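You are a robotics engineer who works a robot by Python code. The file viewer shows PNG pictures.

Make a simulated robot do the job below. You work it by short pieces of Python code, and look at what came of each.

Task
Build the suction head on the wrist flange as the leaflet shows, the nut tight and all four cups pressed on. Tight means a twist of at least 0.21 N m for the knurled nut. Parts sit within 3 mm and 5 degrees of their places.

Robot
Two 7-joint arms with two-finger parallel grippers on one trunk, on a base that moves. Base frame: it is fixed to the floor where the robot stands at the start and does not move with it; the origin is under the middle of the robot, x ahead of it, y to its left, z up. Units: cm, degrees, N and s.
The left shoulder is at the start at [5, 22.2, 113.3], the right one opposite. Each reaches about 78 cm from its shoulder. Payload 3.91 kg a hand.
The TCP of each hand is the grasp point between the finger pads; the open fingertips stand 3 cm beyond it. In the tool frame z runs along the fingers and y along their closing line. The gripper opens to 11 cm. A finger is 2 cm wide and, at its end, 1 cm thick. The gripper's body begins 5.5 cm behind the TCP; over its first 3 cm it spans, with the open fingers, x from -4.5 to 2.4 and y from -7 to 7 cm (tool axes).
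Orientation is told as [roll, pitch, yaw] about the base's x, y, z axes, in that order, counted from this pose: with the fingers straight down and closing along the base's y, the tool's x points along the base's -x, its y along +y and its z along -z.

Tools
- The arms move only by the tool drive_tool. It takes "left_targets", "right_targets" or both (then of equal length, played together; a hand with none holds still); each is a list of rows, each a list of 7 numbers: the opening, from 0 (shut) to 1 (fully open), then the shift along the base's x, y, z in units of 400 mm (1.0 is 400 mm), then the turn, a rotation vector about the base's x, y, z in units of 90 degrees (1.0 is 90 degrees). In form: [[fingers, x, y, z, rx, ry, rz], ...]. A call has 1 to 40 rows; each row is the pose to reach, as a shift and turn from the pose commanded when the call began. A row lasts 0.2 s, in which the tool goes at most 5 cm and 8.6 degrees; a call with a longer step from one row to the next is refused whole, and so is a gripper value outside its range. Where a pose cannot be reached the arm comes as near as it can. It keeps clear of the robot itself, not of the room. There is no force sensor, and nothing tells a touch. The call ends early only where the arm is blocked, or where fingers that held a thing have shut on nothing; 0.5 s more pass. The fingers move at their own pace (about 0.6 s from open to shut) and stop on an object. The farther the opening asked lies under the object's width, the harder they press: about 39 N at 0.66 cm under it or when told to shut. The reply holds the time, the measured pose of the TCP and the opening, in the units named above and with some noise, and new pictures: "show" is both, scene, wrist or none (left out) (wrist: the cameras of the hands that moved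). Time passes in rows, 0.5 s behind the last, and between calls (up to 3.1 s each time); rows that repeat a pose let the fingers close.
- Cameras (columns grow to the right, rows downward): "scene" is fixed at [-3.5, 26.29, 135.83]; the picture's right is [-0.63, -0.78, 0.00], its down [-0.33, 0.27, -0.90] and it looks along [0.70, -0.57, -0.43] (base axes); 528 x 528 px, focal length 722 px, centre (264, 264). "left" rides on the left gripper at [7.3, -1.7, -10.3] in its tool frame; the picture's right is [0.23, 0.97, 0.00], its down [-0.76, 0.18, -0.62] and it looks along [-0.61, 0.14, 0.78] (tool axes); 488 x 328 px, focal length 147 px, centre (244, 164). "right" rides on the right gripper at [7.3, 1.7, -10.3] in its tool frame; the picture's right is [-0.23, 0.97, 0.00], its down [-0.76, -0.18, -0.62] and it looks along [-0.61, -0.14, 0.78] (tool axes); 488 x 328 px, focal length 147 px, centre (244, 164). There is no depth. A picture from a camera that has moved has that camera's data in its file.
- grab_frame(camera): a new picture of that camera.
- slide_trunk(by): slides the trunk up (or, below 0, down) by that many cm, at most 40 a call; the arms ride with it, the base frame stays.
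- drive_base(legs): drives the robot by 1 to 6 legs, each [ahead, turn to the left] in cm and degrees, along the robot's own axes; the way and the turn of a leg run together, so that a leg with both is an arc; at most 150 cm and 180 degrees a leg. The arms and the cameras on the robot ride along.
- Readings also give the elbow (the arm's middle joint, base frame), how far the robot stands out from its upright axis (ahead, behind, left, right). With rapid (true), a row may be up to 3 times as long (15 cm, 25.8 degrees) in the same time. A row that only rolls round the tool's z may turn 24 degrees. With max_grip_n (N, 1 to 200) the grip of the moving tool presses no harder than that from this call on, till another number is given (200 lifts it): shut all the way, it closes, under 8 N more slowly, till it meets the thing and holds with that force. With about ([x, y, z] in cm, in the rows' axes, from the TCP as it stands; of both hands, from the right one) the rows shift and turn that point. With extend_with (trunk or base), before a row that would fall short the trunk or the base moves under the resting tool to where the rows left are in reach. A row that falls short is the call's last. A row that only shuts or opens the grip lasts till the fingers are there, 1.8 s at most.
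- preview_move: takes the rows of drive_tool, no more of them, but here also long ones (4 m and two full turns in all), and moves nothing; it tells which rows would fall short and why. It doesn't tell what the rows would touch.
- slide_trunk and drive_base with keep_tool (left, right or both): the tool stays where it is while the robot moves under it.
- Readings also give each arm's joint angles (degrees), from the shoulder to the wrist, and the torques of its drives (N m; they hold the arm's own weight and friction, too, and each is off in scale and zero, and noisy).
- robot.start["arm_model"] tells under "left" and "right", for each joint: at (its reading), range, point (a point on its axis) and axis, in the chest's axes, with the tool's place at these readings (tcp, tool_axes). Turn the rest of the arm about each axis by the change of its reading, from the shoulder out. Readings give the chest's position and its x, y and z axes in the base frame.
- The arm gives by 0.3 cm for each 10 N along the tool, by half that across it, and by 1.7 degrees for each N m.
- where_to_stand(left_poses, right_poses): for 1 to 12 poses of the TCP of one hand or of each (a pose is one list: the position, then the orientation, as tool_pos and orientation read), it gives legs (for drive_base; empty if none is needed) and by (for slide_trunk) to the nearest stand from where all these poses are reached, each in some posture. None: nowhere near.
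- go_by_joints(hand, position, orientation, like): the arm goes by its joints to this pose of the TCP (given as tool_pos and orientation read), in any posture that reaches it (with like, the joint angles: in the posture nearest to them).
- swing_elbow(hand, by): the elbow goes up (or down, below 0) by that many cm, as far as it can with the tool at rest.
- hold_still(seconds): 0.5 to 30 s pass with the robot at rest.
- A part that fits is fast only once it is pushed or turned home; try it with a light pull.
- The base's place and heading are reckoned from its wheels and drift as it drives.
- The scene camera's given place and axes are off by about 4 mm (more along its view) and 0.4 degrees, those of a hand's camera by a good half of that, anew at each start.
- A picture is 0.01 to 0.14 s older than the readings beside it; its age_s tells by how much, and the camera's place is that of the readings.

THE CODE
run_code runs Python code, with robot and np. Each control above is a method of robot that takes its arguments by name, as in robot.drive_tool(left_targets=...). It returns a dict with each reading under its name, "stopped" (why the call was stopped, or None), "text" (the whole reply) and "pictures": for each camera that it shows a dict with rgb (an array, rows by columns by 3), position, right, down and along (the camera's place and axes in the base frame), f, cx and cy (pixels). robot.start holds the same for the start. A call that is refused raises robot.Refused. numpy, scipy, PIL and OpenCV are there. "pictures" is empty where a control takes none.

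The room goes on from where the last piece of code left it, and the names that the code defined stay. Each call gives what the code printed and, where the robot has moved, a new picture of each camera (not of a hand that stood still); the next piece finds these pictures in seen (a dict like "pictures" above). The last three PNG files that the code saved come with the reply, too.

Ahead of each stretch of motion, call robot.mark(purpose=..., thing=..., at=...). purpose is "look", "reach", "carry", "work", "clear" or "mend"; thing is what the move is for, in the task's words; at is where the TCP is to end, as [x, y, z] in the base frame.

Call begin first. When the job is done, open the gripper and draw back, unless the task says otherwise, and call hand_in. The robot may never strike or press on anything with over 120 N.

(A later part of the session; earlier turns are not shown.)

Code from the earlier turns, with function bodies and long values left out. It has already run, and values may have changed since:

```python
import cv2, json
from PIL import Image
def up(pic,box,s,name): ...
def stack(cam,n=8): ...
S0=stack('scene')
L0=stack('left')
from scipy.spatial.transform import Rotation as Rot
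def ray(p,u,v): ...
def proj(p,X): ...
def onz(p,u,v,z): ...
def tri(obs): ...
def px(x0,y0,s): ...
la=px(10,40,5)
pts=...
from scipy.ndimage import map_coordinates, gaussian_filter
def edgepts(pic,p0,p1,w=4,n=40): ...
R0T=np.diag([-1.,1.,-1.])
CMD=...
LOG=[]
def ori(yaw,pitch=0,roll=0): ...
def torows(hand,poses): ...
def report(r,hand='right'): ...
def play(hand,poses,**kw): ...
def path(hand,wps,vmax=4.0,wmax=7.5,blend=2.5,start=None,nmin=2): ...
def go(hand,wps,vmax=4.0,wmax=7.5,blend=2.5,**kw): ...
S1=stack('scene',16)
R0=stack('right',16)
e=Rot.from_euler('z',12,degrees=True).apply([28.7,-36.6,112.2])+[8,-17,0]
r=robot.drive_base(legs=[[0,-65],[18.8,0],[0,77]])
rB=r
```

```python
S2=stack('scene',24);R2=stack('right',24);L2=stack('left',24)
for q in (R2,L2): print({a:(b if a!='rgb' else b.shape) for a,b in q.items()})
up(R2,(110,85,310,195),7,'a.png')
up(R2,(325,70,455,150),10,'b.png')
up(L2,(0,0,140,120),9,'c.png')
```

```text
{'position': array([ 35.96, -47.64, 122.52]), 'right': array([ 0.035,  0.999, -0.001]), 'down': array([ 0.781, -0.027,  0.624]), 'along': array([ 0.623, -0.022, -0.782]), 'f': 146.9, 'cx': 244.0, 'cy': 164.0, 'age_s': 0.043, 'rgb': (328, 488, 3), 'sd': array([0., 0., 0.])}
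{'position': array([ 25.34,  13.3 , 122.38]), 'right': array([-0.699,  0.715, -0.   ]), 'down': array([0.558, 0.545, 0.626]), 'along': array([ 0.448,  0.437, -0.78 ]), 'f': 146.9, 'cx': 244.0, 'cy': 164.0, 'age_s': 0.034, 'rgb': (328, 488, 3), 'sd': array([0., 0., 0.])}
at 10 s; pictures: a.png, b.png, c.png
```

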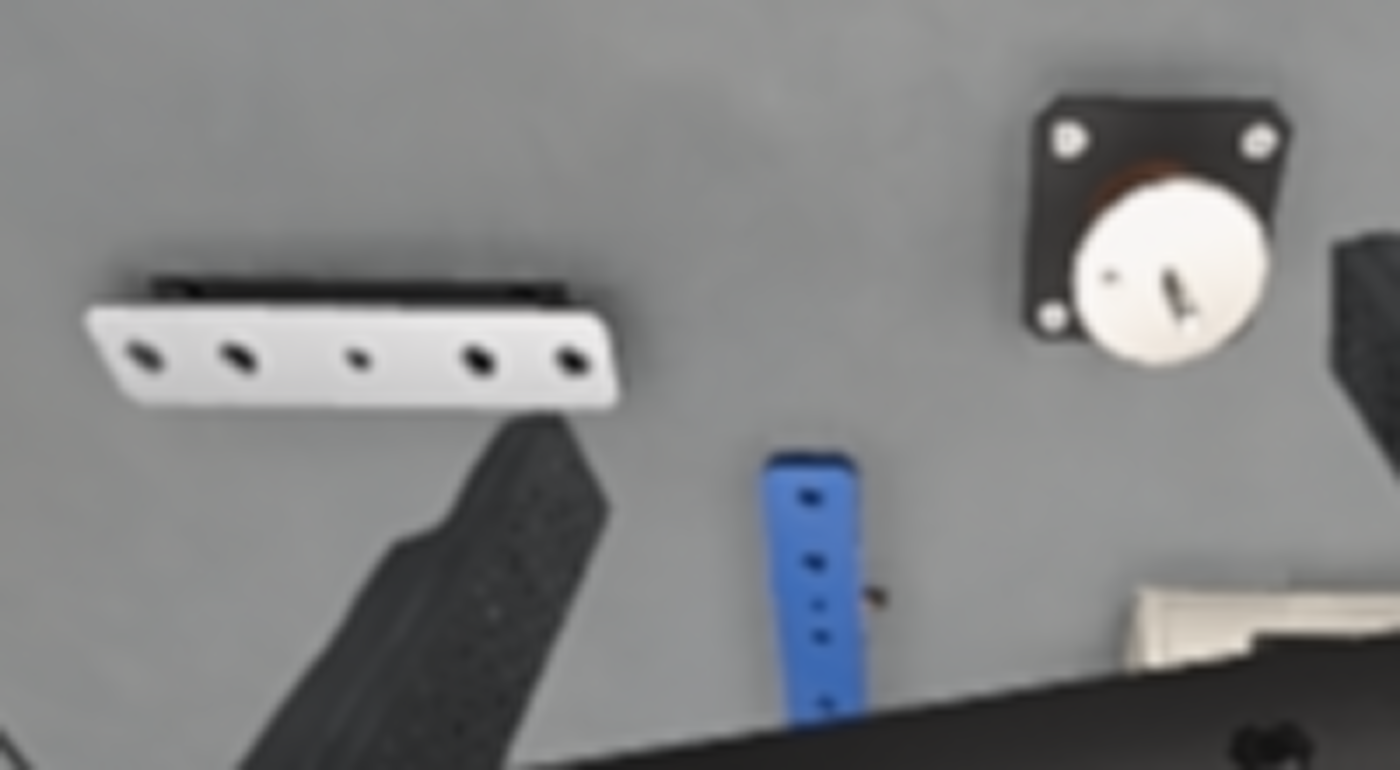

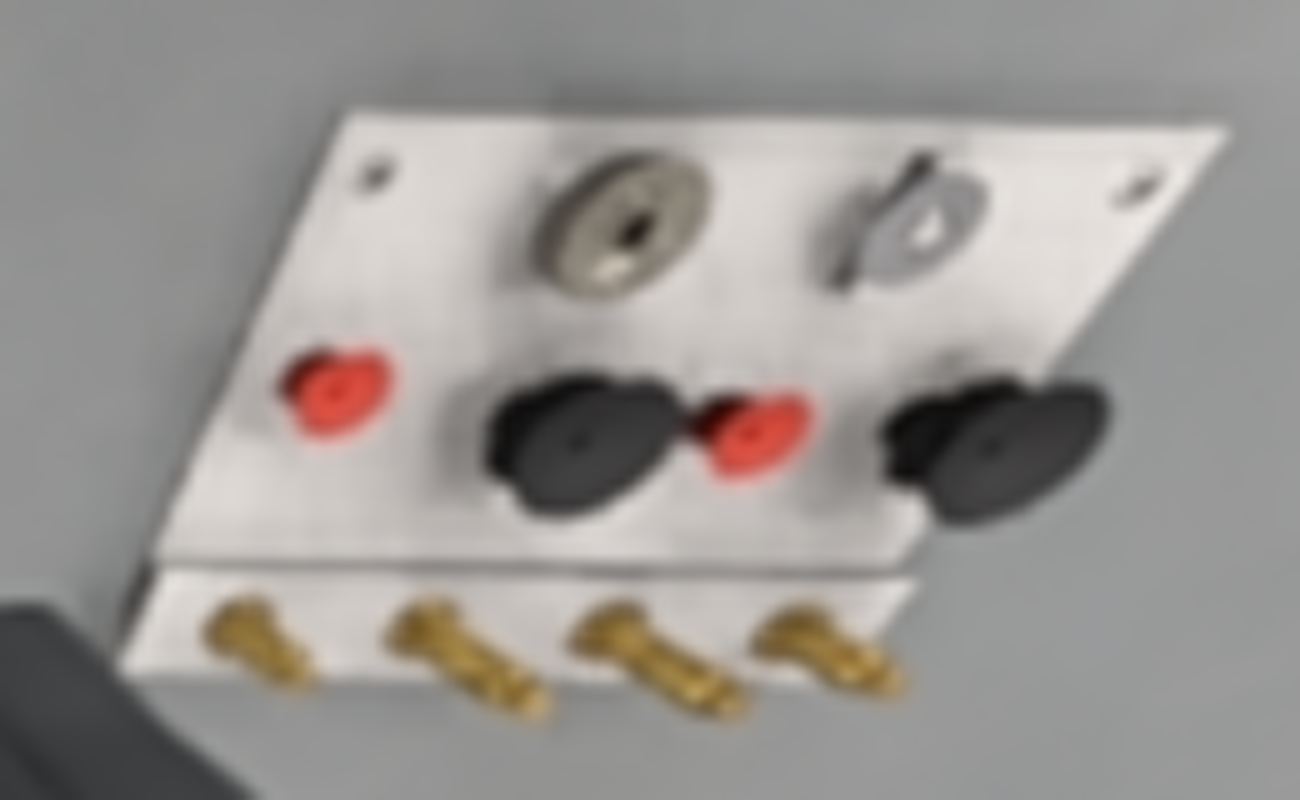

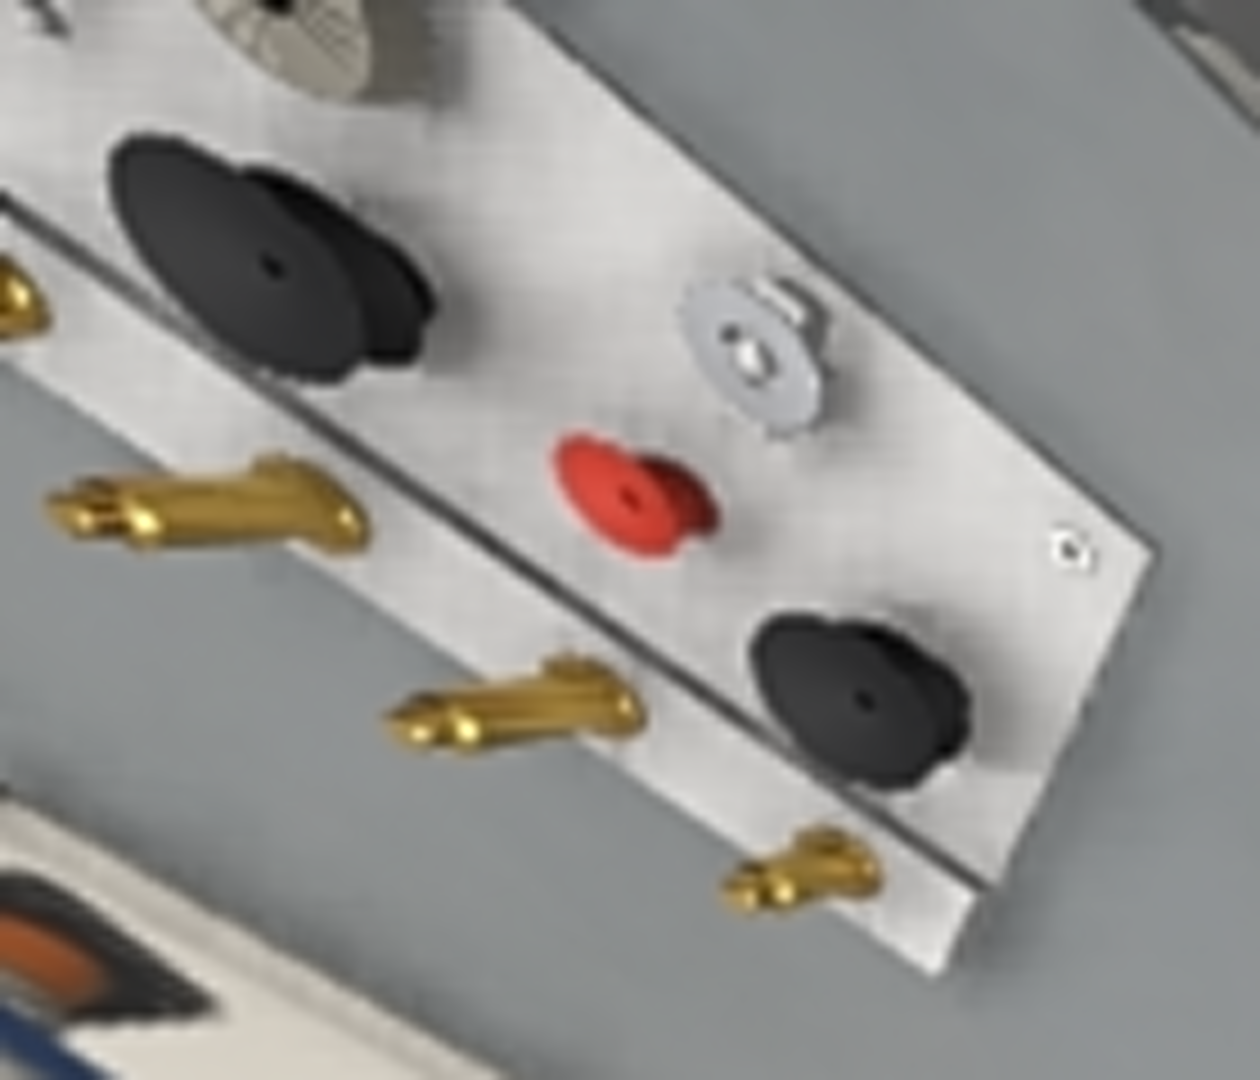

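```python
up(S2,(115,360,255,505),9,'a.png')
up(S2,(205,340,345,460),9,'b.png')
up(S2,(310,230,528,375),7,'c.png')
```

```text
at 10 s; pictures: a.png, b.png, c.png
```

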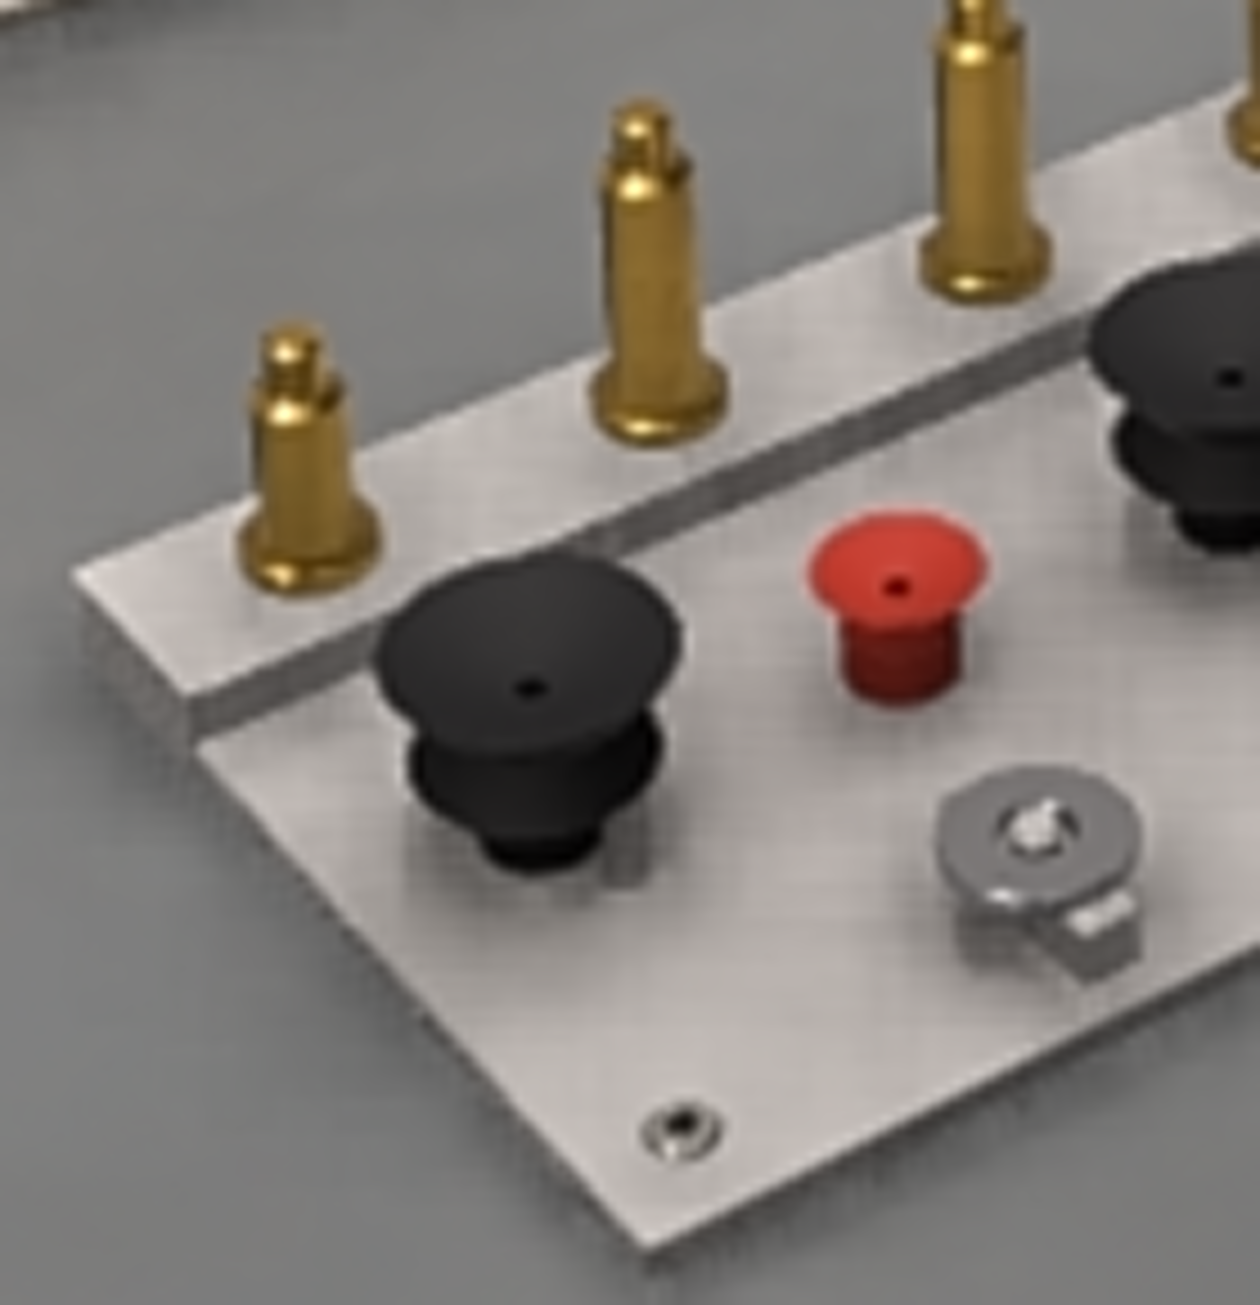

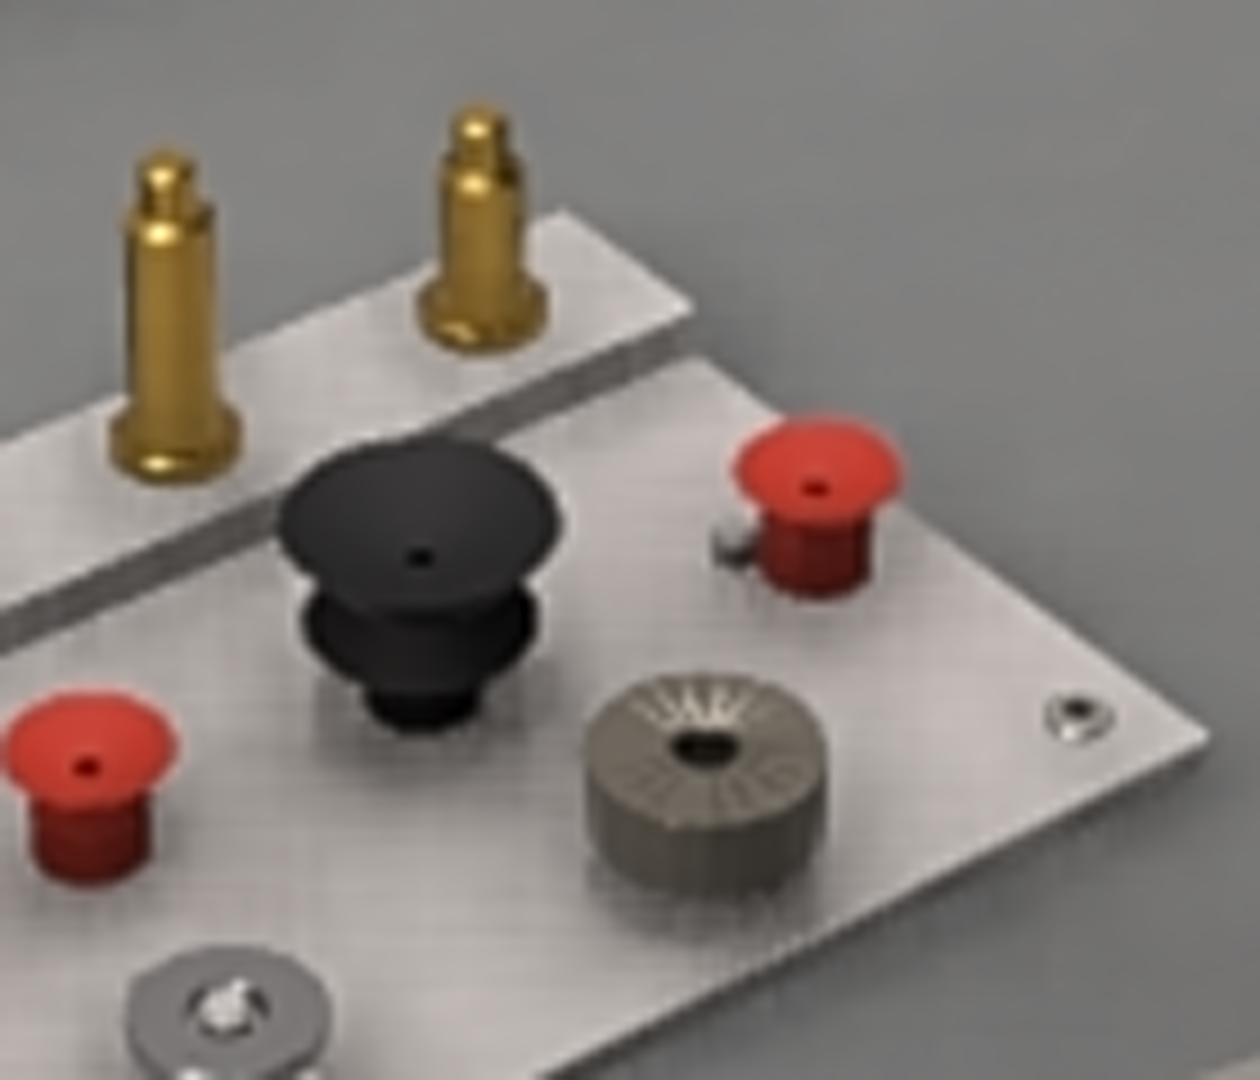

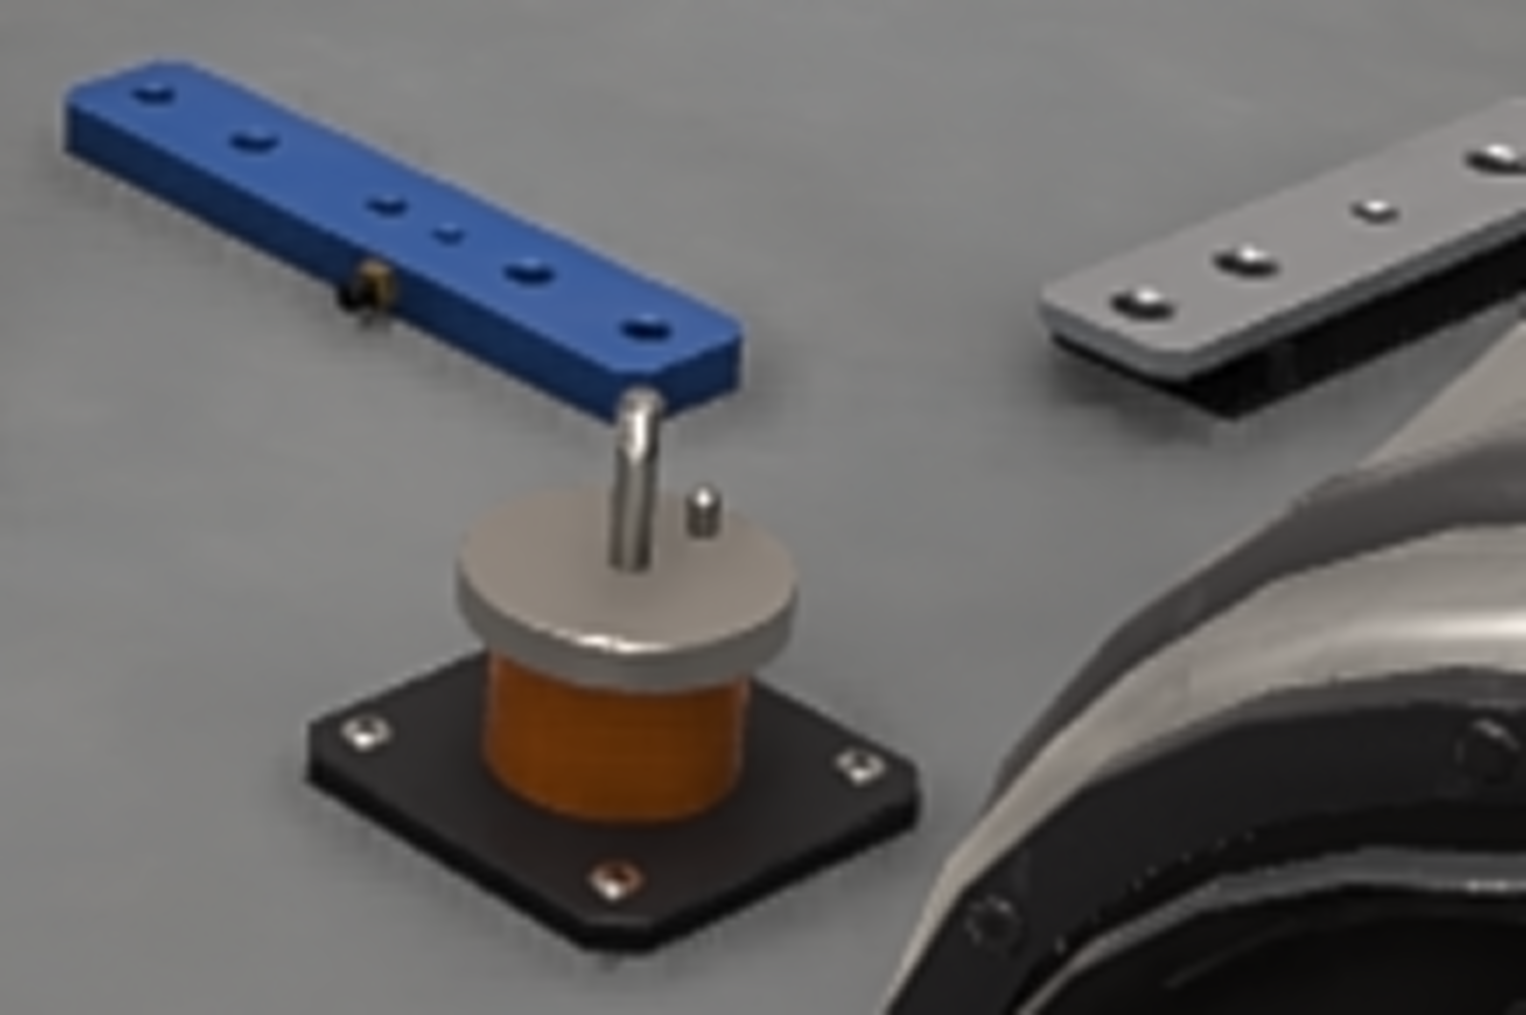

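```python
PAR={};PRI={}
def par(n,v,s):
    v=np.atleast_1d(np.array(v,float));PAR[n]=v.copy();PRI[n]=(v.copy(),np.broadcast_to(np.array(s,float),v.shape).copy())
PIC={}
def addpic(name,p,cam,old=False,s=(.02,.02,.02,.04,.04,.04)):
    M=np.array([p['right'],p['down'],p['along']],float).T
    U,_,Vt=np.linalg.svd(M);M=U@Vt
    PIC[name]=dict(p=p,cam=cam,old=old,M=M,o=np.array(p['position'],float))
    if cam!='scene': par('n_'+name,np.zeros(6),s)
par('c_scene',np.zeros(7),[.8,.8,1.0,.6,.6,.5,.3]);par('c_right',np.zeros(7),[.2,.2,.25,.25,.25,.25,.3]);par('c_left',np.zeros(7),[.2,.2,.25,.25,.25,.25,.3])
par('drift',np.zeros(3),[.6,.6,.7])
def rv2m(v):
    return cv2.Rodrigues(np.radians(np.asarray(v,float)))[0]
def rz(a):
    a=np.radians(a);c,s=np.cos(a),np.sin(a);return np.array([[c,-s,0],[s,c,0],[0,0,1.]])
def cam(name,Q=None):
    Q=PAR if Q is None else Q
    e=PIC[name];c=Q['c_'+e['cam']]
    o=e['o'];M=e['M']
    if e['cam']!='scene':
        n=Q['n_'+name];o=o+n[:3];M=rv2m(n[3:])@M
    o=o+M@c[:3];M=M@rv2m(c[3:6])
    if e['old']:
        d=Q['drift'];Z=rz(d[2]);o=Z@o+[d[0],d[1],0];M=Z@M
    p=e['p']
    return dict(position=o,right=M[:,0],down=M[:,1],along=M[:,2],f=p['f']*(1+c[6]/100),cx=p['cx'],cy=p['cy'],rgb=p['rgb'])
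def fr(v,x,y,z=0.):  # v = x,y,z,yaw
    return v[:3]+rz(v[3])@np.array([x,y,z],float)
addpic('S',S2,'scene');addpic('L0',L0,'left',True);addpic('R0',R0,'right',True);addpic('R2',R2,'right');addpic('L2',L2,'left')
par('tray',[50,-12,85,-2],[5,5,5,5]);par('traydim',[6.7,10.3,.6,2.4,1.2,.15],[1,1,.5,1,.5,.1])
par('fl',[50.3,-40,89.8,-2],[5,5,5,5]);par('fldim',[3.3,4.0,3.3,2.0,.8],[.5,1,1,.5,.3])
par('bar',[69,-53.7,86,0],[5,5,5,5]);par('holes',[4.4,8.0],[.5,.5])
par('plate',[54.5,-71,87,-2],[5,5,5,5])
F={}
F['tcL']=lambda Q:fr(Q['tray'],-Q['traydim'][0],Q['traydim'][1])
F['tcR']=lambda Q:fr(Q['tray'],-Q['traydim'][0],-Q['traydim'][1])
F['railL']=lambda Q:fr(Q['tray'],Q['traydim'][0],Q['traydim'][1],Q['traydim'][2])
F['railR']=lambda Q:fr(Q['tray'],Q['traydim'][0],-Q['traydim'][1],Q['traydim'][2])
F['railL2']=lambda Q:fr(Q['tray'],Q['traydim'][0]-Q['traydim'][3],Q['traydim'][1],Q['traydim'][2])
F['railR2']=lambda Q:fr(Q['tray'],Q['traydim'][0]-Q['traydim'][3],-Q['traydim'][1],Q['traydim'][2])
F['tscrewL']=lambda Q:fr(Q['tray'],-Q['traydim'][0]+Q['traydim'][4],Q['traydim'][1]-Q['traydim'][4],Q['traydim'][5])
F['tscrewR']=lambda Q:fr(Q['tray'],-Q['traydim'][0]+Q['traydim'][4],-Q['traydim'][1]+Q['traydim'][4],Q['traydim'][5])
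for k,(a,b) in dict(fs1=(1,1),fs2=(-1,1),fs3=(-1,-1),fs4=(1,-1)).items():
    F[k]=lambda Q,a=a,b=b:fr(Q['fl'],a*Q['fldim'][0],b*Q['fldim'][0],-Q['fldim'][1])
F['studbase']=lambda Q:fr(Q['fl'],0,0,0);F['studtop']=lambda Q:fr(Q['fl'],0,0,Q['fldim'][2])
F['pintop']=lambda Q:fr(Q['fl'],0,-Q['fldim'][3],Q['fldim'][4]);F['pinbase']=lambda Q:fr(Q['fl'],0,-Q['fldim'][3],0)
def hoff(Q,k): return {'1':Q['holes'][1],'2':Q['holes'][0],'c':0,'p':-Q['fldim'][3],'3':-Q['holes'][0],'4':-Q['holes'][1]}[k]
for k in '12cp34':
    F['bh'+k]=lambda Q,k=k:fr(Q['bar'],hoff(Q,k),0)
    F['ph'+k]=lambda Q,k=k:fr(Q['plate'],0,hoff(Q,k))
for k in ['blackL','blackR','redL','redR','nut','washer']:
    par(k,tri(pts[k])[0],5);F[k]=lambda Q,k=k:Q[k]
OBS={}
def ob(pic,k,uv,s=.4): OBS[(pic,k)]=(np.array(uv,float),s)
sa=px(115,360,9);sb2=px(205,340,9);sc2=px(310,230,7);ra=px(110,85,7);rb2=px(325,70,10);lc=px(0,0,9)
for k,uv in dict(tcL=sa(648,1249),railL=sa(70,573),railL2=sa(188,700),tscrewL=sa(682,1130),blackL=sa(529,651),redL=sa(897,569),washer=sa(1039,832),
  tcR=sb2(1212,735),railR=sb2(561,207),railR2=sb2(696,305),tscrewR=sb2(1079,717),blackR=sb2(419,522),redR=sb2(818,470),nut=sb2(706,749),
  fs1=sc2(365,731),fs2=sc2(615,878),fs3=sc2(860,765),studbase=sc2(629,564),studtop=sc2(640,396),pintop=sc2(705,489),pinbase=sc2(702,530),
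  bh1=sc2(154,94),bh2=sc2(253,139),bhc=sc2(387,204),bhp=sc2(448,233),bh3=sc2(529,271),bh4=sc2(646,328),ph1=sc2(1142,302),ph2=sc2(1247,260),phc=sc2(1375,209),ph3=sc2(1497,157)).items(): ob('S',k,uv,.3)
for k,o in pts.items():
    if k in F:
        for p,uv in o:
            if p is not S0: ob('L0' if p is L0 else 'R0',k,uv,.35 if 'stud' not in k and 'pin' not in k else .7)
for k,uv in dict(ph4=ra(145,356),ph3=ra(239,357),phc=ra(358,359),ph2=ra(478,360),ph1=ra(572,361),bh4=ra(810,497),bh3=ra(814,562),bhp=ra(818,604),bhc=ra(821,636),bh2=ra(826,704),
  fs3=ra(1068,139),fs2=ra(1259,141),fs4=ra(1053,316),studbase=ra(1170,273),pinbase=ra(1110,276),
  tcR=rb2(346,111),tcL=rb2(1235,125),tscrewR=rb2(375,175),tscrewL=rb2(1140,187),railR=rb2(112,675),railR2=rb2(163,567),railL2=rb2(922,579),redR=rb2(344,393),redL=rb2(760,437),nut=rb2(635,228),washer=rb2(925,229),blackL=rb2(1018,455),blackR=rb2(596,450)).items(): ob('R2',k,uv,.35)
for k,uv in dict(tcL=lc(1153,548),railL=lc(936,980),railL2=lc(981,893),tscrewL=lc(1072,549),washer=lc(752,357),redL=lc(618,497),blackL=lc(838,703),blackR=lc(242,265)).items(): ob('L2',k,uv,.4)
EDG={}  # key -> (pic, fn(Q)->Nx3, uv, normal, sigma)
def resid(Q,detail=False):
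    C={};out=[];det={}
    for (pic,k),(uv,s) in OBS.items():
        if pic not in C: C[pic]=cam(pic,Q)
        e=proj(C[pic],F[k](Q))-uv;out.append(e/s);det[(pic,k)]=e
    for key,(pic,fn,uv,nn,s) in EDG.items():
        if pic not in C: C[pic]=cam(pic,Q)
        e=((proj(C[pic],fn(Q))-uv)*nn).sum(1);out.append(e/s);det[key]=e
    if detail: return det
    return np.concatenate(out)
def solve(names=None,show=True,thr=.8):
    names=list(PAR) if names is None else names
    sz=[len(PAR[n]) for n in names];ix=np.r_[0,np.cumsum(sz)]
    x0=np.concatenate([PAR[n] for n in names]);m=np.concatenate([PRI[n][0] for n in names]);s=np.concatenate([PRI[n][1] for n in names])
    def f(x):
        Q=dict(PAR)
        for i,n in enumerate(names): Q[n]=x[ix[i]:ix[i+1]]
        return np.r_[resid(Q),(x-m)/s]
    x=x0.copy()
    for it in range(6):
        r=f(x);J=np.stack([(f(x+1e-4*np.eye(len(x))[j])-r)/1e-4 for j in range(len(x))],1)
        dx=np.zeros(len(x))
        for _ in range(8):
            rr=r+J@dx;w=1/np.sqrt(1+(rr/2)**2);w[-len(x):]=1
            dx=np.linalg.lstsq(J*w[:,None],-r*w,rcond=None)[0]
        x=x+dx
        if np.abs(dx).max()<5e-3: break
    sd=np.sqrt(np.diag(np.linalg.inv((J*w[:,None]).T@(J*w[:,None]))))
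    for i,n in enumerate(names):
        PAR[n]=x[ix[i]:ix[i+1]].copy()
        if (show is True and not n.startswith('n_')) or (isinstance(show,(list,tuple)) and n in show): print(n,PAR[n],'+-',sd[ix[i]:ix[i+1]])
    d=resid(PAR,True)
    print('rms',np.sqrt(np.mean(np.concatenate(list(d.values()))**2)),'big',{k:np.round(np.sqrt(np.mean(v**2)),2) for k,v in d.items() if np.sqrt(np.mean(v**2))>thr})
solve(thr=.4)
```

```text
c_scene [-0.125 -0.306 -0.261  0.272  0.093  0.44   0.055] +- [0.255 0.245 0.326 0.142 0.151 0.124 0.278]
c_right [-0.126  0.021 -0.057  0.16  -0.047 -0.123 -0.03 ] +- [0.158 0.163 0.195 0.174 0.138 0.119 0.284]
c_left [ 0.182 -0.033  0.105 -0.1    0.115  0.29   0.062] +- [0.157 0.167 0.195 0.171 0.159 0.138 0.266]
drift [ 0.222 -0.158 -0.375] +- [0.101 0.156 0.137]
tray [ 50.053 -12.317  85.055  -2.571] +- [0.215 0.166 0.231 0.155]
traydim [ 6.833 10.095  0.766  3.114  1.214  0.127] +- [0.035 0.037 0.05  0.046 0.019 0.035]
fl [ 50.415 -40.517  89.677  -2.558] +- [0.212 0.166 0.229 0.326]
fldim [3.32  4.063 3.53  2.034 0.901] +- [0.018 0.044 0.055 0.036 0.055]
bar [ 69.808 -54.684  86.067  -2.545] +- [0.284 0.221 0.259 0.336]
holes [4.635 8.256] +- [0.037 0.054]
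plate [ 54.041 -70.941  86.712  -2.799] +- [0.258 0.269 0.274 0.314]
blackL [50.075 -4.749 87.88 ] +- [0.218 0.178 0.228]
blackR [ 49.625 -14.802  87.845] +- [0.212 0.166 0.227]
redL [49.905 -9.847 86.639] +- [0.216 0.171 0.23 ]
redR [ 48.511 -20.512  86.673] +- [0.209 0.162 0.231]
nut [ 45.036 -15.609  86.677] +- [0.202 0.161 0.229]
washer [45.38  -8.581 86.17 ] +- [0.206 0.168 0.23 ]
rms 0.23375028884313662 big {('R0', 'studtop'): np.float64(1.35), ('L0', 'pintop'): np.float64(0.51), ('L0', 'blackR'): np.float64(0.4), ('R2', 'studbase'): np.float64(0.42), ('L2', 'railL2'): np.float64(0.42), ('L2', 'blackL'): np.float64(0.64)}
at 10 s; pictures: none, as the robot has not moved
```

```python
X,e=tri([(cam('S'),sc2(352,297)),(cam('R2'),ra(881,600)),(cam('L0'),la(277,506))]);print('port',rz(-PAR['bar'][3])@(X-PAR['bar'][:3]),e)
for uv in [(67,103),(75,87),(150,62),(190,62),(741,330),(735,345),(668,373),(615,372)]:
    print(rz(-PAR['bar'][3])@(onz(cam('S'),*sc2(*uv),PAR['bar'][2])-PAR['bar'][:3]))
CMD['right']={'p':np.array([43.3,-47.8,112.28]),'R':ori(11.08),'g':1.0}
CMD['left']={'p':np.array([30.55,18.5,112.05]),'R':ori(31.08),'g':1.0}
Y0=-2.56
g=fr(PAR['bar'],.2,0)
ps=path('right',[([g[0],g[1],93],ori(Y0-180),.55)])
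print(len(ps),[np.round(p[1].as_euler('xyz',degrees=True)[2]) for p in ps])
```

```text
port [-1.813  2.9   -0.8  ] [array([-0.45, -0.43]), array([-0.09, -0.38]), array([-0.05,  0.11])]
[9.08  2.098 0.   ]
[9.708 1.297 0.   ]
[ 9.754 -1.22   0.   ]
[ 9.143 -2.014  0.   ]
[-9.651 -1.582  0.   ]
[-10.087  -0.913   0.   ]
[-10.142   1.283   0.   ]
[-9.403  2.168  0.   ]
25 [np.float64(14.0), np.float64(18.0), np.float64(26.0), np.float64(33.0), np.float64(40.0), np.float64(48.0), np.float64(55.0), np.float64(62.0), np.float64(70.0), np.float64(77.0), np.float64(84.0), np.float64(92.0), np.float64(99.0), np.float64(106.0), np.float64(114.0), np.float64(121.0), np.float64(128.0), np.float64(136.0), np.float64(143.0), np.float64(150.0), np.float64(158.0), np.float64(165.0), np.float64(171.0), np.float64(175.0), np.float64(177.0)]
at 10 s; pictures: none, as the robot has not moved
```

```python
g=fr(PAR['bar'],.4,0)
wps=[([58.5,-51.6,103.5],ori(-95),.8),([g[0],g[1],93.5],ori(Y0-180),.6)]
ps=path('right',wps,wmax=8.3)
print(len(ps),[int(np.round(p[1].as_euler('xyz',degrees=True)[2])) for p in ps])
pv=robot.preview_move(right_targets=torows('right',ps));print(pv['text'])
if 'every row' in pv['text']:
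    robot.mark(purpose='reach',thing='blue bar',at=[float(g[0]),float(g[1]),88.1])
    r=play('right',ps);print(r['text'])
    R3=stack('right',16);S3=stack('scene',16)
    print({a:b for a,b in R3.items() if a!='rgb'})
    up(R3,(60,0,440,250),4,'a.png')
```

```text
26 [8, 3, -5, -13, -22, -30, -38, -46, -54, -62, -71, -79, -87, -95, -103, -111, -120, -128, -136, -144, -152, -160, -169, -176, 180, 177]
every row is in reach
t 16.0 stop None pos [70.39, -54.7, 93.43] ori [0.1, 0.2, 177.5] gap 6.69
   cmd [ 70.208 -54.702  93.5  ] q [-66.0, 143.5, 14.1, 45.9, -29.5, 68.4, -3.5] tau [14.31, 3.18, 1.2, -3.7, -0.15, -0.17, 0.01] chest [8.01, -17.41, 113.32]
time_s: 16.0
left_tool_pos: [30.58, 18.51, 112.1]
left_orientation: [0.0, -0.1, 31.3]
left_finger_gap: 10.99
left_joint angles: [120.0, 76.6, -83.0, 123.9, 117.9, -115.1, 74.1]
left_joint torques: [3.66, -4.4, 5.26, -2.63, -0.04, 0.04, 0.2]
left_elbow: [10.79, 34.69, 117.74]
right_tool_pos: [70.39, -54.7, 93.43]
right_orientation: [0.1, 0.2, 177.5]
right_finger_gap: 6.69
right_joint angles: [-66.0, 143.5, 14.1, 45.9, -29.5, 68.4, -3.5]
right_joint torques: [14.31, 3.18, 1.2, -3.7, -0.15, -0.17, 0.01]
right_elbow: [42.92, -50.9, 121.49]
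right joints allow a turn about the tool's z of: [180.0, -170.0]
trunk travel left (down, up): [-37.5, 10.7]
robot x, y, heading: [7.93, -17.55, 11.0]
stands out: [63.3, 29.3, 57.1, 54.6]
chest position: [8.01, -17.41, 113.32]
chest axes: [[0.9813, 0.1925, -0.0001], [-0.1925, 0.9813, 0.0], [0.0001, 0.0, 1.0]]
{'position': array([ 77.72, -56.63, 103.72]), 'right': array([-0.268, -0.963,  0.002]), 'down': array([-0.755,  0.212,  0.621]), 'along': array([-0.599,  0.165, -0.784]), 'f': 146.9, 'cx': 244.0, 'cy': 164.0, 'age_s': 0.025, 'sd': array([0., 0., 0.])}
at 16 s; pictures: scene, right, a.png
```

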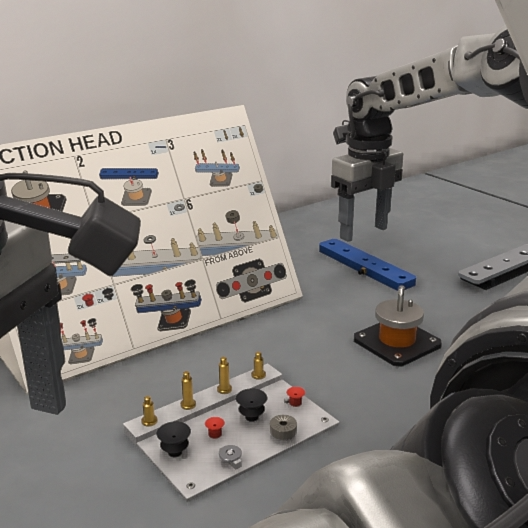

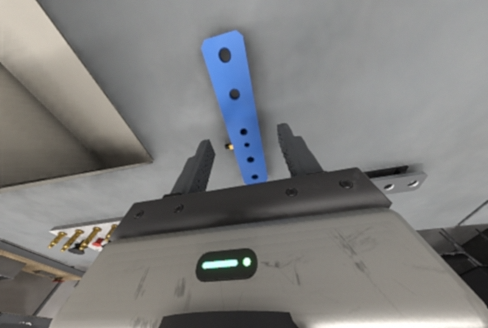

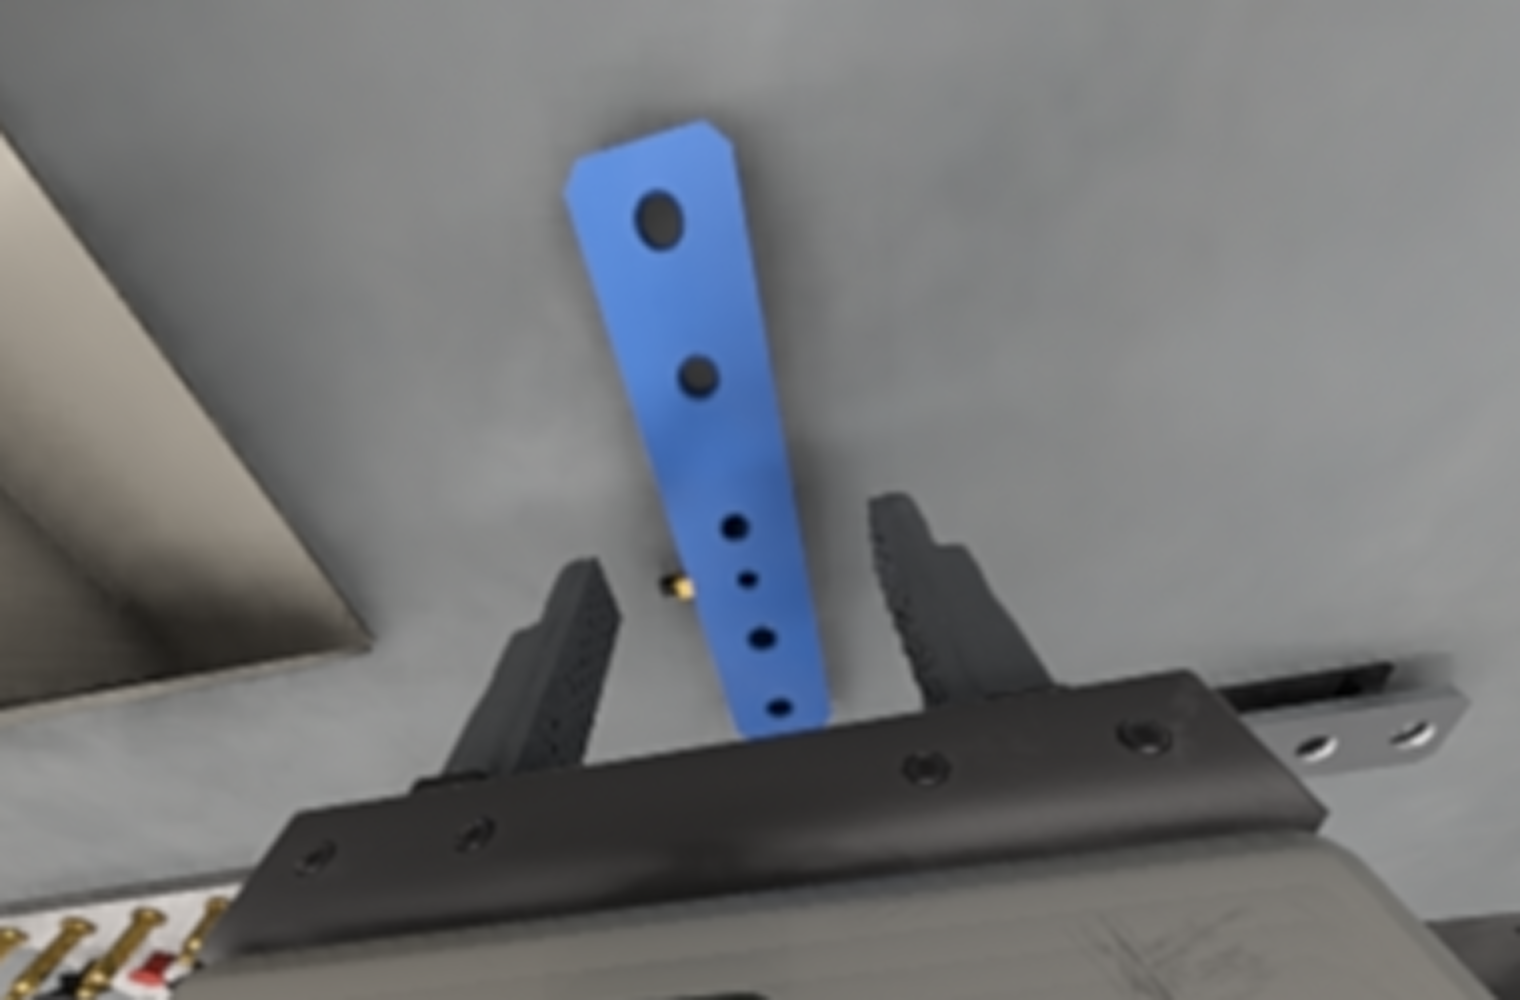

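```python
def relmount(p,r,h='right'):
    Rt=Rot.from_euler('xyz',r[h+'_orientation'],degrees=True).as_matrix()@R0T
    return Rt.T@(np.array(p['position'])-np.array(r[h+'_tool_pos'])),Rt.T@np.array([p['right'],p['down'],p['along']]).T
r3=r
for p,rr in ((R0,robot.start),(R2,rB),(R3,r3)):
    a,b=relmount(p,rr);print(a,np.round(b.T.ravel(),4).tolist())
def circ(c,rad,ang):
    a=np.radians(ang);return np.array(c)+rad*np.stack([np.cos(a),np.sin(a),0*a],1)
def line(a,b,t): return np.array(a)+np.array(t)[:,None]*(np.array(b)-np.array(a))
def edge(key,pic,fn,w=2.0,s=.3,minc=4,wt=None,neff=6,sign=0):
    C=cam(pic);uv=proj(C,fn(PAR));t=np.gradient(uv,axis=0);t/=np.linalg.norm(t,axis=1)[:,None];nn=np.stack([-t[:,1],t[:,0]],1)
    im=C['rgb'].astype(float)
    if wt is not None: im=(im@np.array(wt,float))[...,None]
    ss=np.arange(-w,w+.01,.05)
    q=uv[:,None,:]+ss[None,:,None]*nn[:,None,:]
    prof=np.stack([map_coordinates(gaussian_filter(im[...,c],.5),[q[...,1]-.5,q[...,0]-.5],order=3,mode='nearest') for c in range(im.shape[2])],-1)
    gr=np.gradient(prof,.05,axis=1)
    gm=np.linalg.norm(gr,axis=2) if sign==0 else sign*gr.sum(2)
    j=gm.argmax(1);H,W=im.shape[:2]
    ok=(gm.max(1)>minc)&(j>1)&(j<len(ss)-2)&(uv[:,0]>2)&(uv[:,0]<W-2)&(uv[:,1]>2)&(uv[:,1]<H-2)
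    m=uv+ss[j][:,None]*nn
    if ok.sum()<2:
        EDG.pop((pic,key),None);return
    EDG[(pic,key)]=(pic,lambda Q:fn(Q)[ok],m[ok],nn[ok],s*max(1,np.sqrt(ok.sum()/neff)))
def show(pic,box,s,name,extra=(),meas=True):
    C=cam(pic);x0,y0,x1,y1=[int(v) for v in box]
    x0=max(x0,0);y0=max(y0,0)
    c=cv2.resize(np.ascontiguousarray(C['rgb'][y0:y1,x0:x1]),None,fx=s,fy=s,interpolation=cv2.INTER_CUBIC)
    c=np.clip(c,0,255).astype(np.uint8)
    def dots(uv,col,r=2):
        for u,v in np.atleast_2d(uv):
            if abs(u)<2000 and abs(v)<2000: cv2.circle(c,(int((u-x0)*s),int((v-y0)*s)),r,col,-1)
    if meas:
        for key,(p,fn,uv,nn,_) in EDG.items():
            if p==pic: dots(uv,(255,0,0));dots(proj(C,fn(PAR)),(0,255,0),1)
        for (p,k),(uv,_) in OBS.items():
            if p==pic: dots(uv,(255,0,0),3);dots(proj(C,F[k](PAR)),(0,255,0),2)
    for e in extra: dots(proj(C,e),(0,255,255),2)
    Image.fromarray(c).save(name)
addpic('R3',R3,'right');addpic('S3',S3,'scene')
q3=px(60,0,4)
for k,uv in dict(bh1=q3(659,220),bh2=q3(698,377),bhc=q3(735,527),bhp=q3(748,579),bh3=q3(762,638),bh4=q3(780,708),ph3=q3(1315,748),ph4=q3(1411,734)).items(): ob('R3',k,uv,.3)
solve(show=['c_right','bar'])
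par('bardim',[2.0,9.9,1.3,.45,.37,.27],[.2,.3,.3,.1,.1,.1])
A24=np.arange(0,360,15.)
def hr(Q,k): return Q['bardim'][{'c':4,'p':5}.get(k,3)]
for k in '12cp34':
    edge('bh'+k,'R3',lambda Q,k=k:circ(F['bh'+k](Q),hr(Q,k),A24),w=1.5,s=.25);OBS.pop(('R3','bh'+k))
edge('bs1','R3',lambda Q:line(fr(Q['bar'],8.8,Q['bardim'][0]),fr(Q['bar'],-8.5,Q['bardim'][0]),np.r_[np.linspace(0,.5,12),np.linspace(.75,1,5)]),wt=[-1,0,1])
edge('bs2','R3',lambda Q:line(fr(Q['bar'],8.8,-Q['bardim'][0]),fr(Q['bar'],-8.5,-Q['bardim'][0]),np.linspace(0,1,17)),wt=[-1,0,1])
solve(thr=.45)
show('R3',(170,20,330,200),6,'a.png');up(S3,(320,140,420,290),8,'b.png')
```

```text
[  7.19   1.74 -10.37] [-0.2272, 0.9738, 0.0018, -0.7626, -0.1768, -0.6222, -0.6056, -0.1427, 0.7828]
[  7.225   1.629 -10.197] [-0.2268, 0.9739, 0.0022, -0.7615, -0.1759, -0.6239, -0.6073, -0.1431, 0.7816]
[  7.443   1.626 -10.261] [-0.2261, 0.9741, -0.0013, -0.7608, -0.1774, -0.6243, -0.6083, -0.1403, 0.7812]
c_right [ 0.041 -0.036 -0.117  0.203  0.02  -0.156 -0.01 ] +- [0.078 0.13  0.159 0.157 0.113 0.103 0.263]
bar [ 69.597 -54.414  86.166  -2.584] +- [0.051 0.05  0.185 0.186]
rms 0.2272273237324276 big {('R0', 'studtop'): np.float64(1.37)}
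c_scene [-0.034 -0.283 -0.32   0.295  0.029  0.465  0.102] +- [0.229 0.225 0.311 0.111 0.123 0.098 0.276]
c_right [ 0.023 -0.086 -0.113  0.066  0.045 -0.13  -0.111] +- [0.076 0.127 0.158 0.146 0.111 0.102 0.259]
c_left [ 0.286 -0.035  0.03  -0.094  0.161  0.26   0.021] +- [0.136 0.15  0.173 0.153 0.136 0.128 0.26 ]
drift [ 0.194 -0.184 -0.382] +- [0.089 0.145 0.136]
tray [ 49.898 -12.195  85.212  -2.521] +- [0.095 0.073 0.185 0.133]
traydim [ 6.813 10.068  0.775  3.106  1.21   0.129] +- [0.028 0.027 0.045 0.044 0.019 0.035]
fl [ 50.285 -40.327  89.811  -2.571] +- [0.061 0.044 0.18  0.311]
fldim [3.311 4.053 3.519 2.016 0.902] +- [0.016 0.042 0.053 0.021 0.054]
bar [ 69.613 -54.408  86.241  -2.59 ] +- [0.049 0.049 0.183 0.148]
holes [4.626 8.236] +- [0.021 0.032]
plate [ 53.927 -70.644  86.845  -2.723] +- [0.064 0.073 0.181 0.282]
blackL [49.91  -4.648 88.04 ] +- [0.111 0.091 0.187]
blackR [ 49.474 -14.676  87.994] +- [0.097 0.077 0.185]
redL [49.748 -9.732 86.797] +- [0.104 0.083 0.187]
redR [ 48.371 -20.374  86.823] +- [0.091 0.072 0.187]
nut [ 44.901 -15.488  86.825] +- [0.095 0.078 0.186]
washer [45.236 -8.474 86.324] +- [0.103 0.086 0.187]
bardim [2.019 9.9   1.3   0.532 0.428 0.297] +- [0.014 0.3   0.3   0.009 0.014 0.015]
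rms 0.23422005961943262 big {('R0', 'studtop'): np.float64(1.38), ('L0', 'pintop'): np.float64(0.47), ('L2', 'blackL'): np.float64(0.6)}
at 16 s; pictures: a.png, b.png
```

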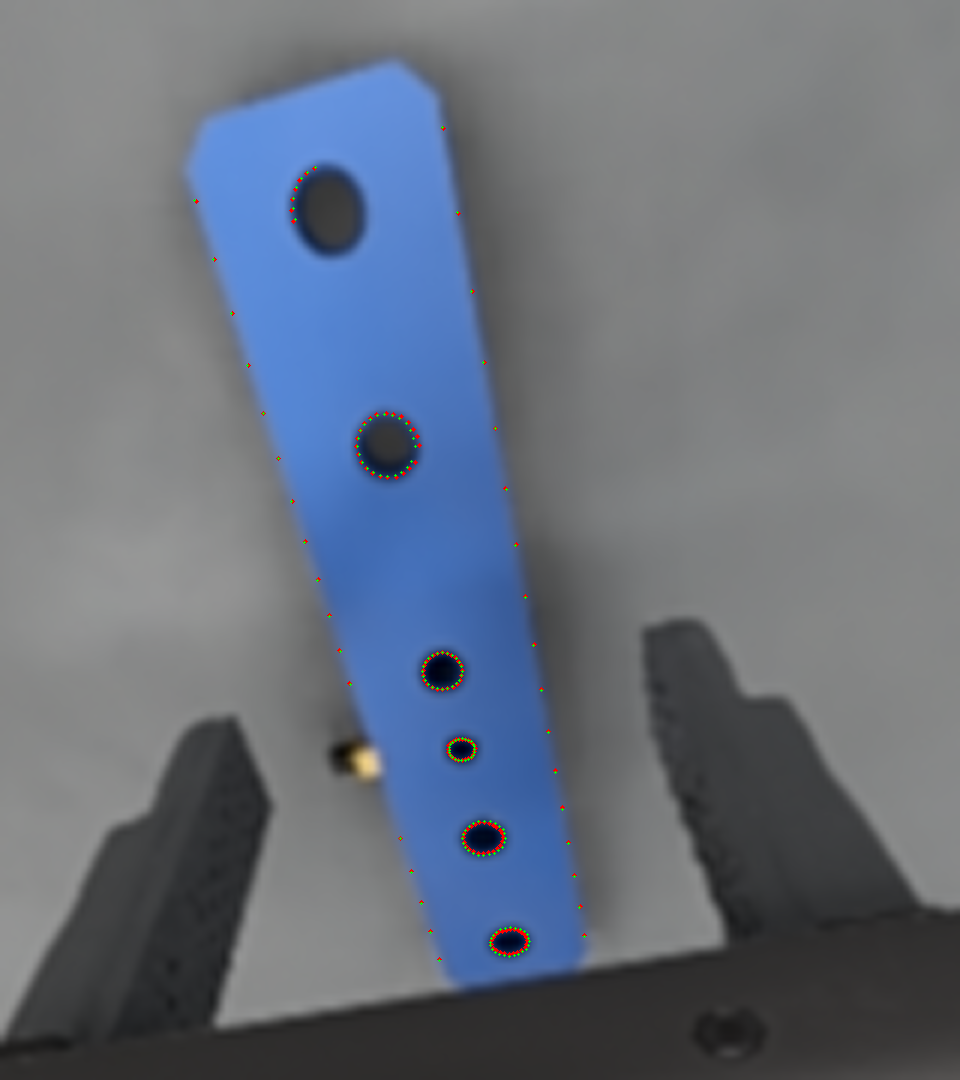

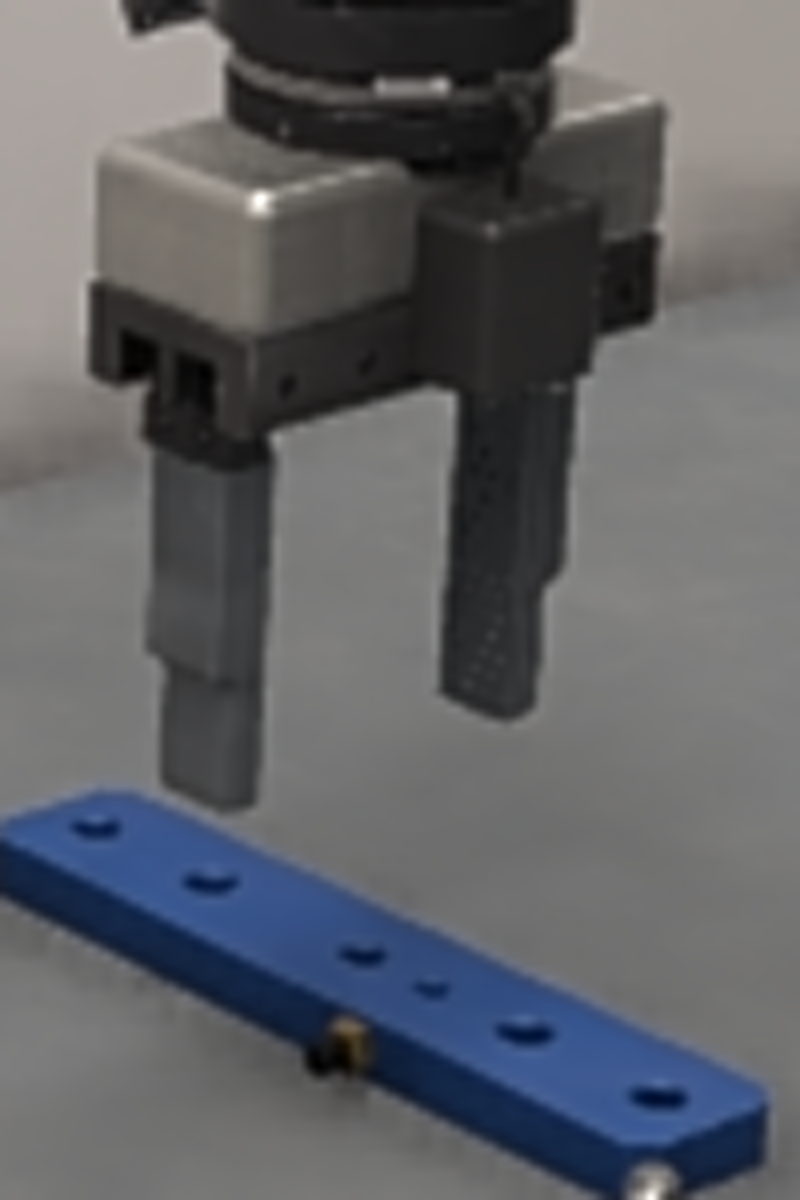

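```python
MR=np.array([[-0.2267,0.974,0.0],[-0.7616,-0.1773,-0.6233],[-0.6071,-0.1413,0.782]]).T
U,_,Vt=np.linalg.svd(MR);MR=U@Vt
par('mount',[7.32,1.67,-10.28],.03);par('rbias',[0,0,0],.07);par('fing',[1.0,3.0,0],[.05,.05,.04])
SN=(.06,.06,.06,.1,.1,.1)
for n in PAR:
    if n.startswith('n_'): PRI[n]=(np.zeros(6),np.array(SN))
def tool(name,Q=None):
    Q=PAR if Q is None else Q
    e=PIC[name];n=Q['n_'+name];o=e['o']+n[:3];M=rv2m(n[3:])@e['M']
    Rt=M@MR.T;return o-Rt@Q['mount'],Rt
def tp(name,Q,v):
    p,R=tool(name,Q);return p+np.array(v,float)@R.T
RD={'R2':rB,'R3':r3}
_resid=resid
def resid(Q,detail=False):
    a=_resid(Q,detail)
    if detail: return a
    out=[a]
    for n,rr in RD.items():
        p,R=tool(n,Q);out.append((p+Q['rbias']-np.array(rr['right_tool_pos']))/.06)
        if '_R' not in rr: rr['_R']=Rot.from_euler('xyz',rr['right_orientation'],degrees=True).as_matrix()@R0T
        out.append(np.degrees(cv2.Rodrigues(R@rr['_R'].T)[0].ravel())/.12)
    return np.concatenate(out)
def fc(n,sx,sy,z=None,gap=None):
    gap=RD[n]['right_finger_gap'] if gap is None else gap
    return lambda Q:tp(n,Q,[sx*Q['fing'][0],sy*(gap/2+Q['fing'][2]),Q['fing'][1] if z is None else z])
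def fingerpts(n,gap=None):
    return np.concatenate([line(fc(n,sx,sy,gap=gap)(PAR),fc(n,sx,sy,-3,gap=gap)(PAR),np.linspace(0,1,13)) for sx in(-1,1) for sy in (-1,1)]+[line(fc(n,-1,sy,gap=gap)(PAR),fc(n,1,sy,gap=gap)(PAR),np.linspace(0,1,9)) for sy in (-1,1)])
for k in '12cp34': edge('bh'+k,'R3',lambda Q,k=k:circ(F['bh'+k](Q),hr(Q,k),A24),w=1.5,s=.25)
OBS.pop(('R0','studtop'))
solve(show=['c_right','bar','n_R3','rbias','mount'])
show('R3',(170,110,330,200),8,'a.png',[fingerpts('R3')],False);show('S3',(330,185,400,250),14,'b.png',[fingerpts('R3')],False)
show('R2',(130,110,380,210),6,'c.png',[fingerpts('R2')],False)
```

```text
c_right [ 0.032 -0.041 -0.13   0.086  0.002 -0.135 -0.026] +- [0.084 0.133 0.162 0.153 0.123 0.123 0.263]
bar [ 69.556 -54.41   86.259  -2.697] +- [0.068 0.065 0.196 0.171]
n_R3 [-0.02  -0.014  0.003  0.003 -0.003  0.008] +- [0.05  0.05  0.047 0.073 0.075 0.072]
mount [  7.322   1.665 -10.275] +- [0.027 0.027 0.029]
rbias [-0.061  0.001  0.025] +- [0.046 0.046 0.049]
rms 0.2418168323096619 big {}
at 16 s; pictures: a.png, b.png, c.png
```

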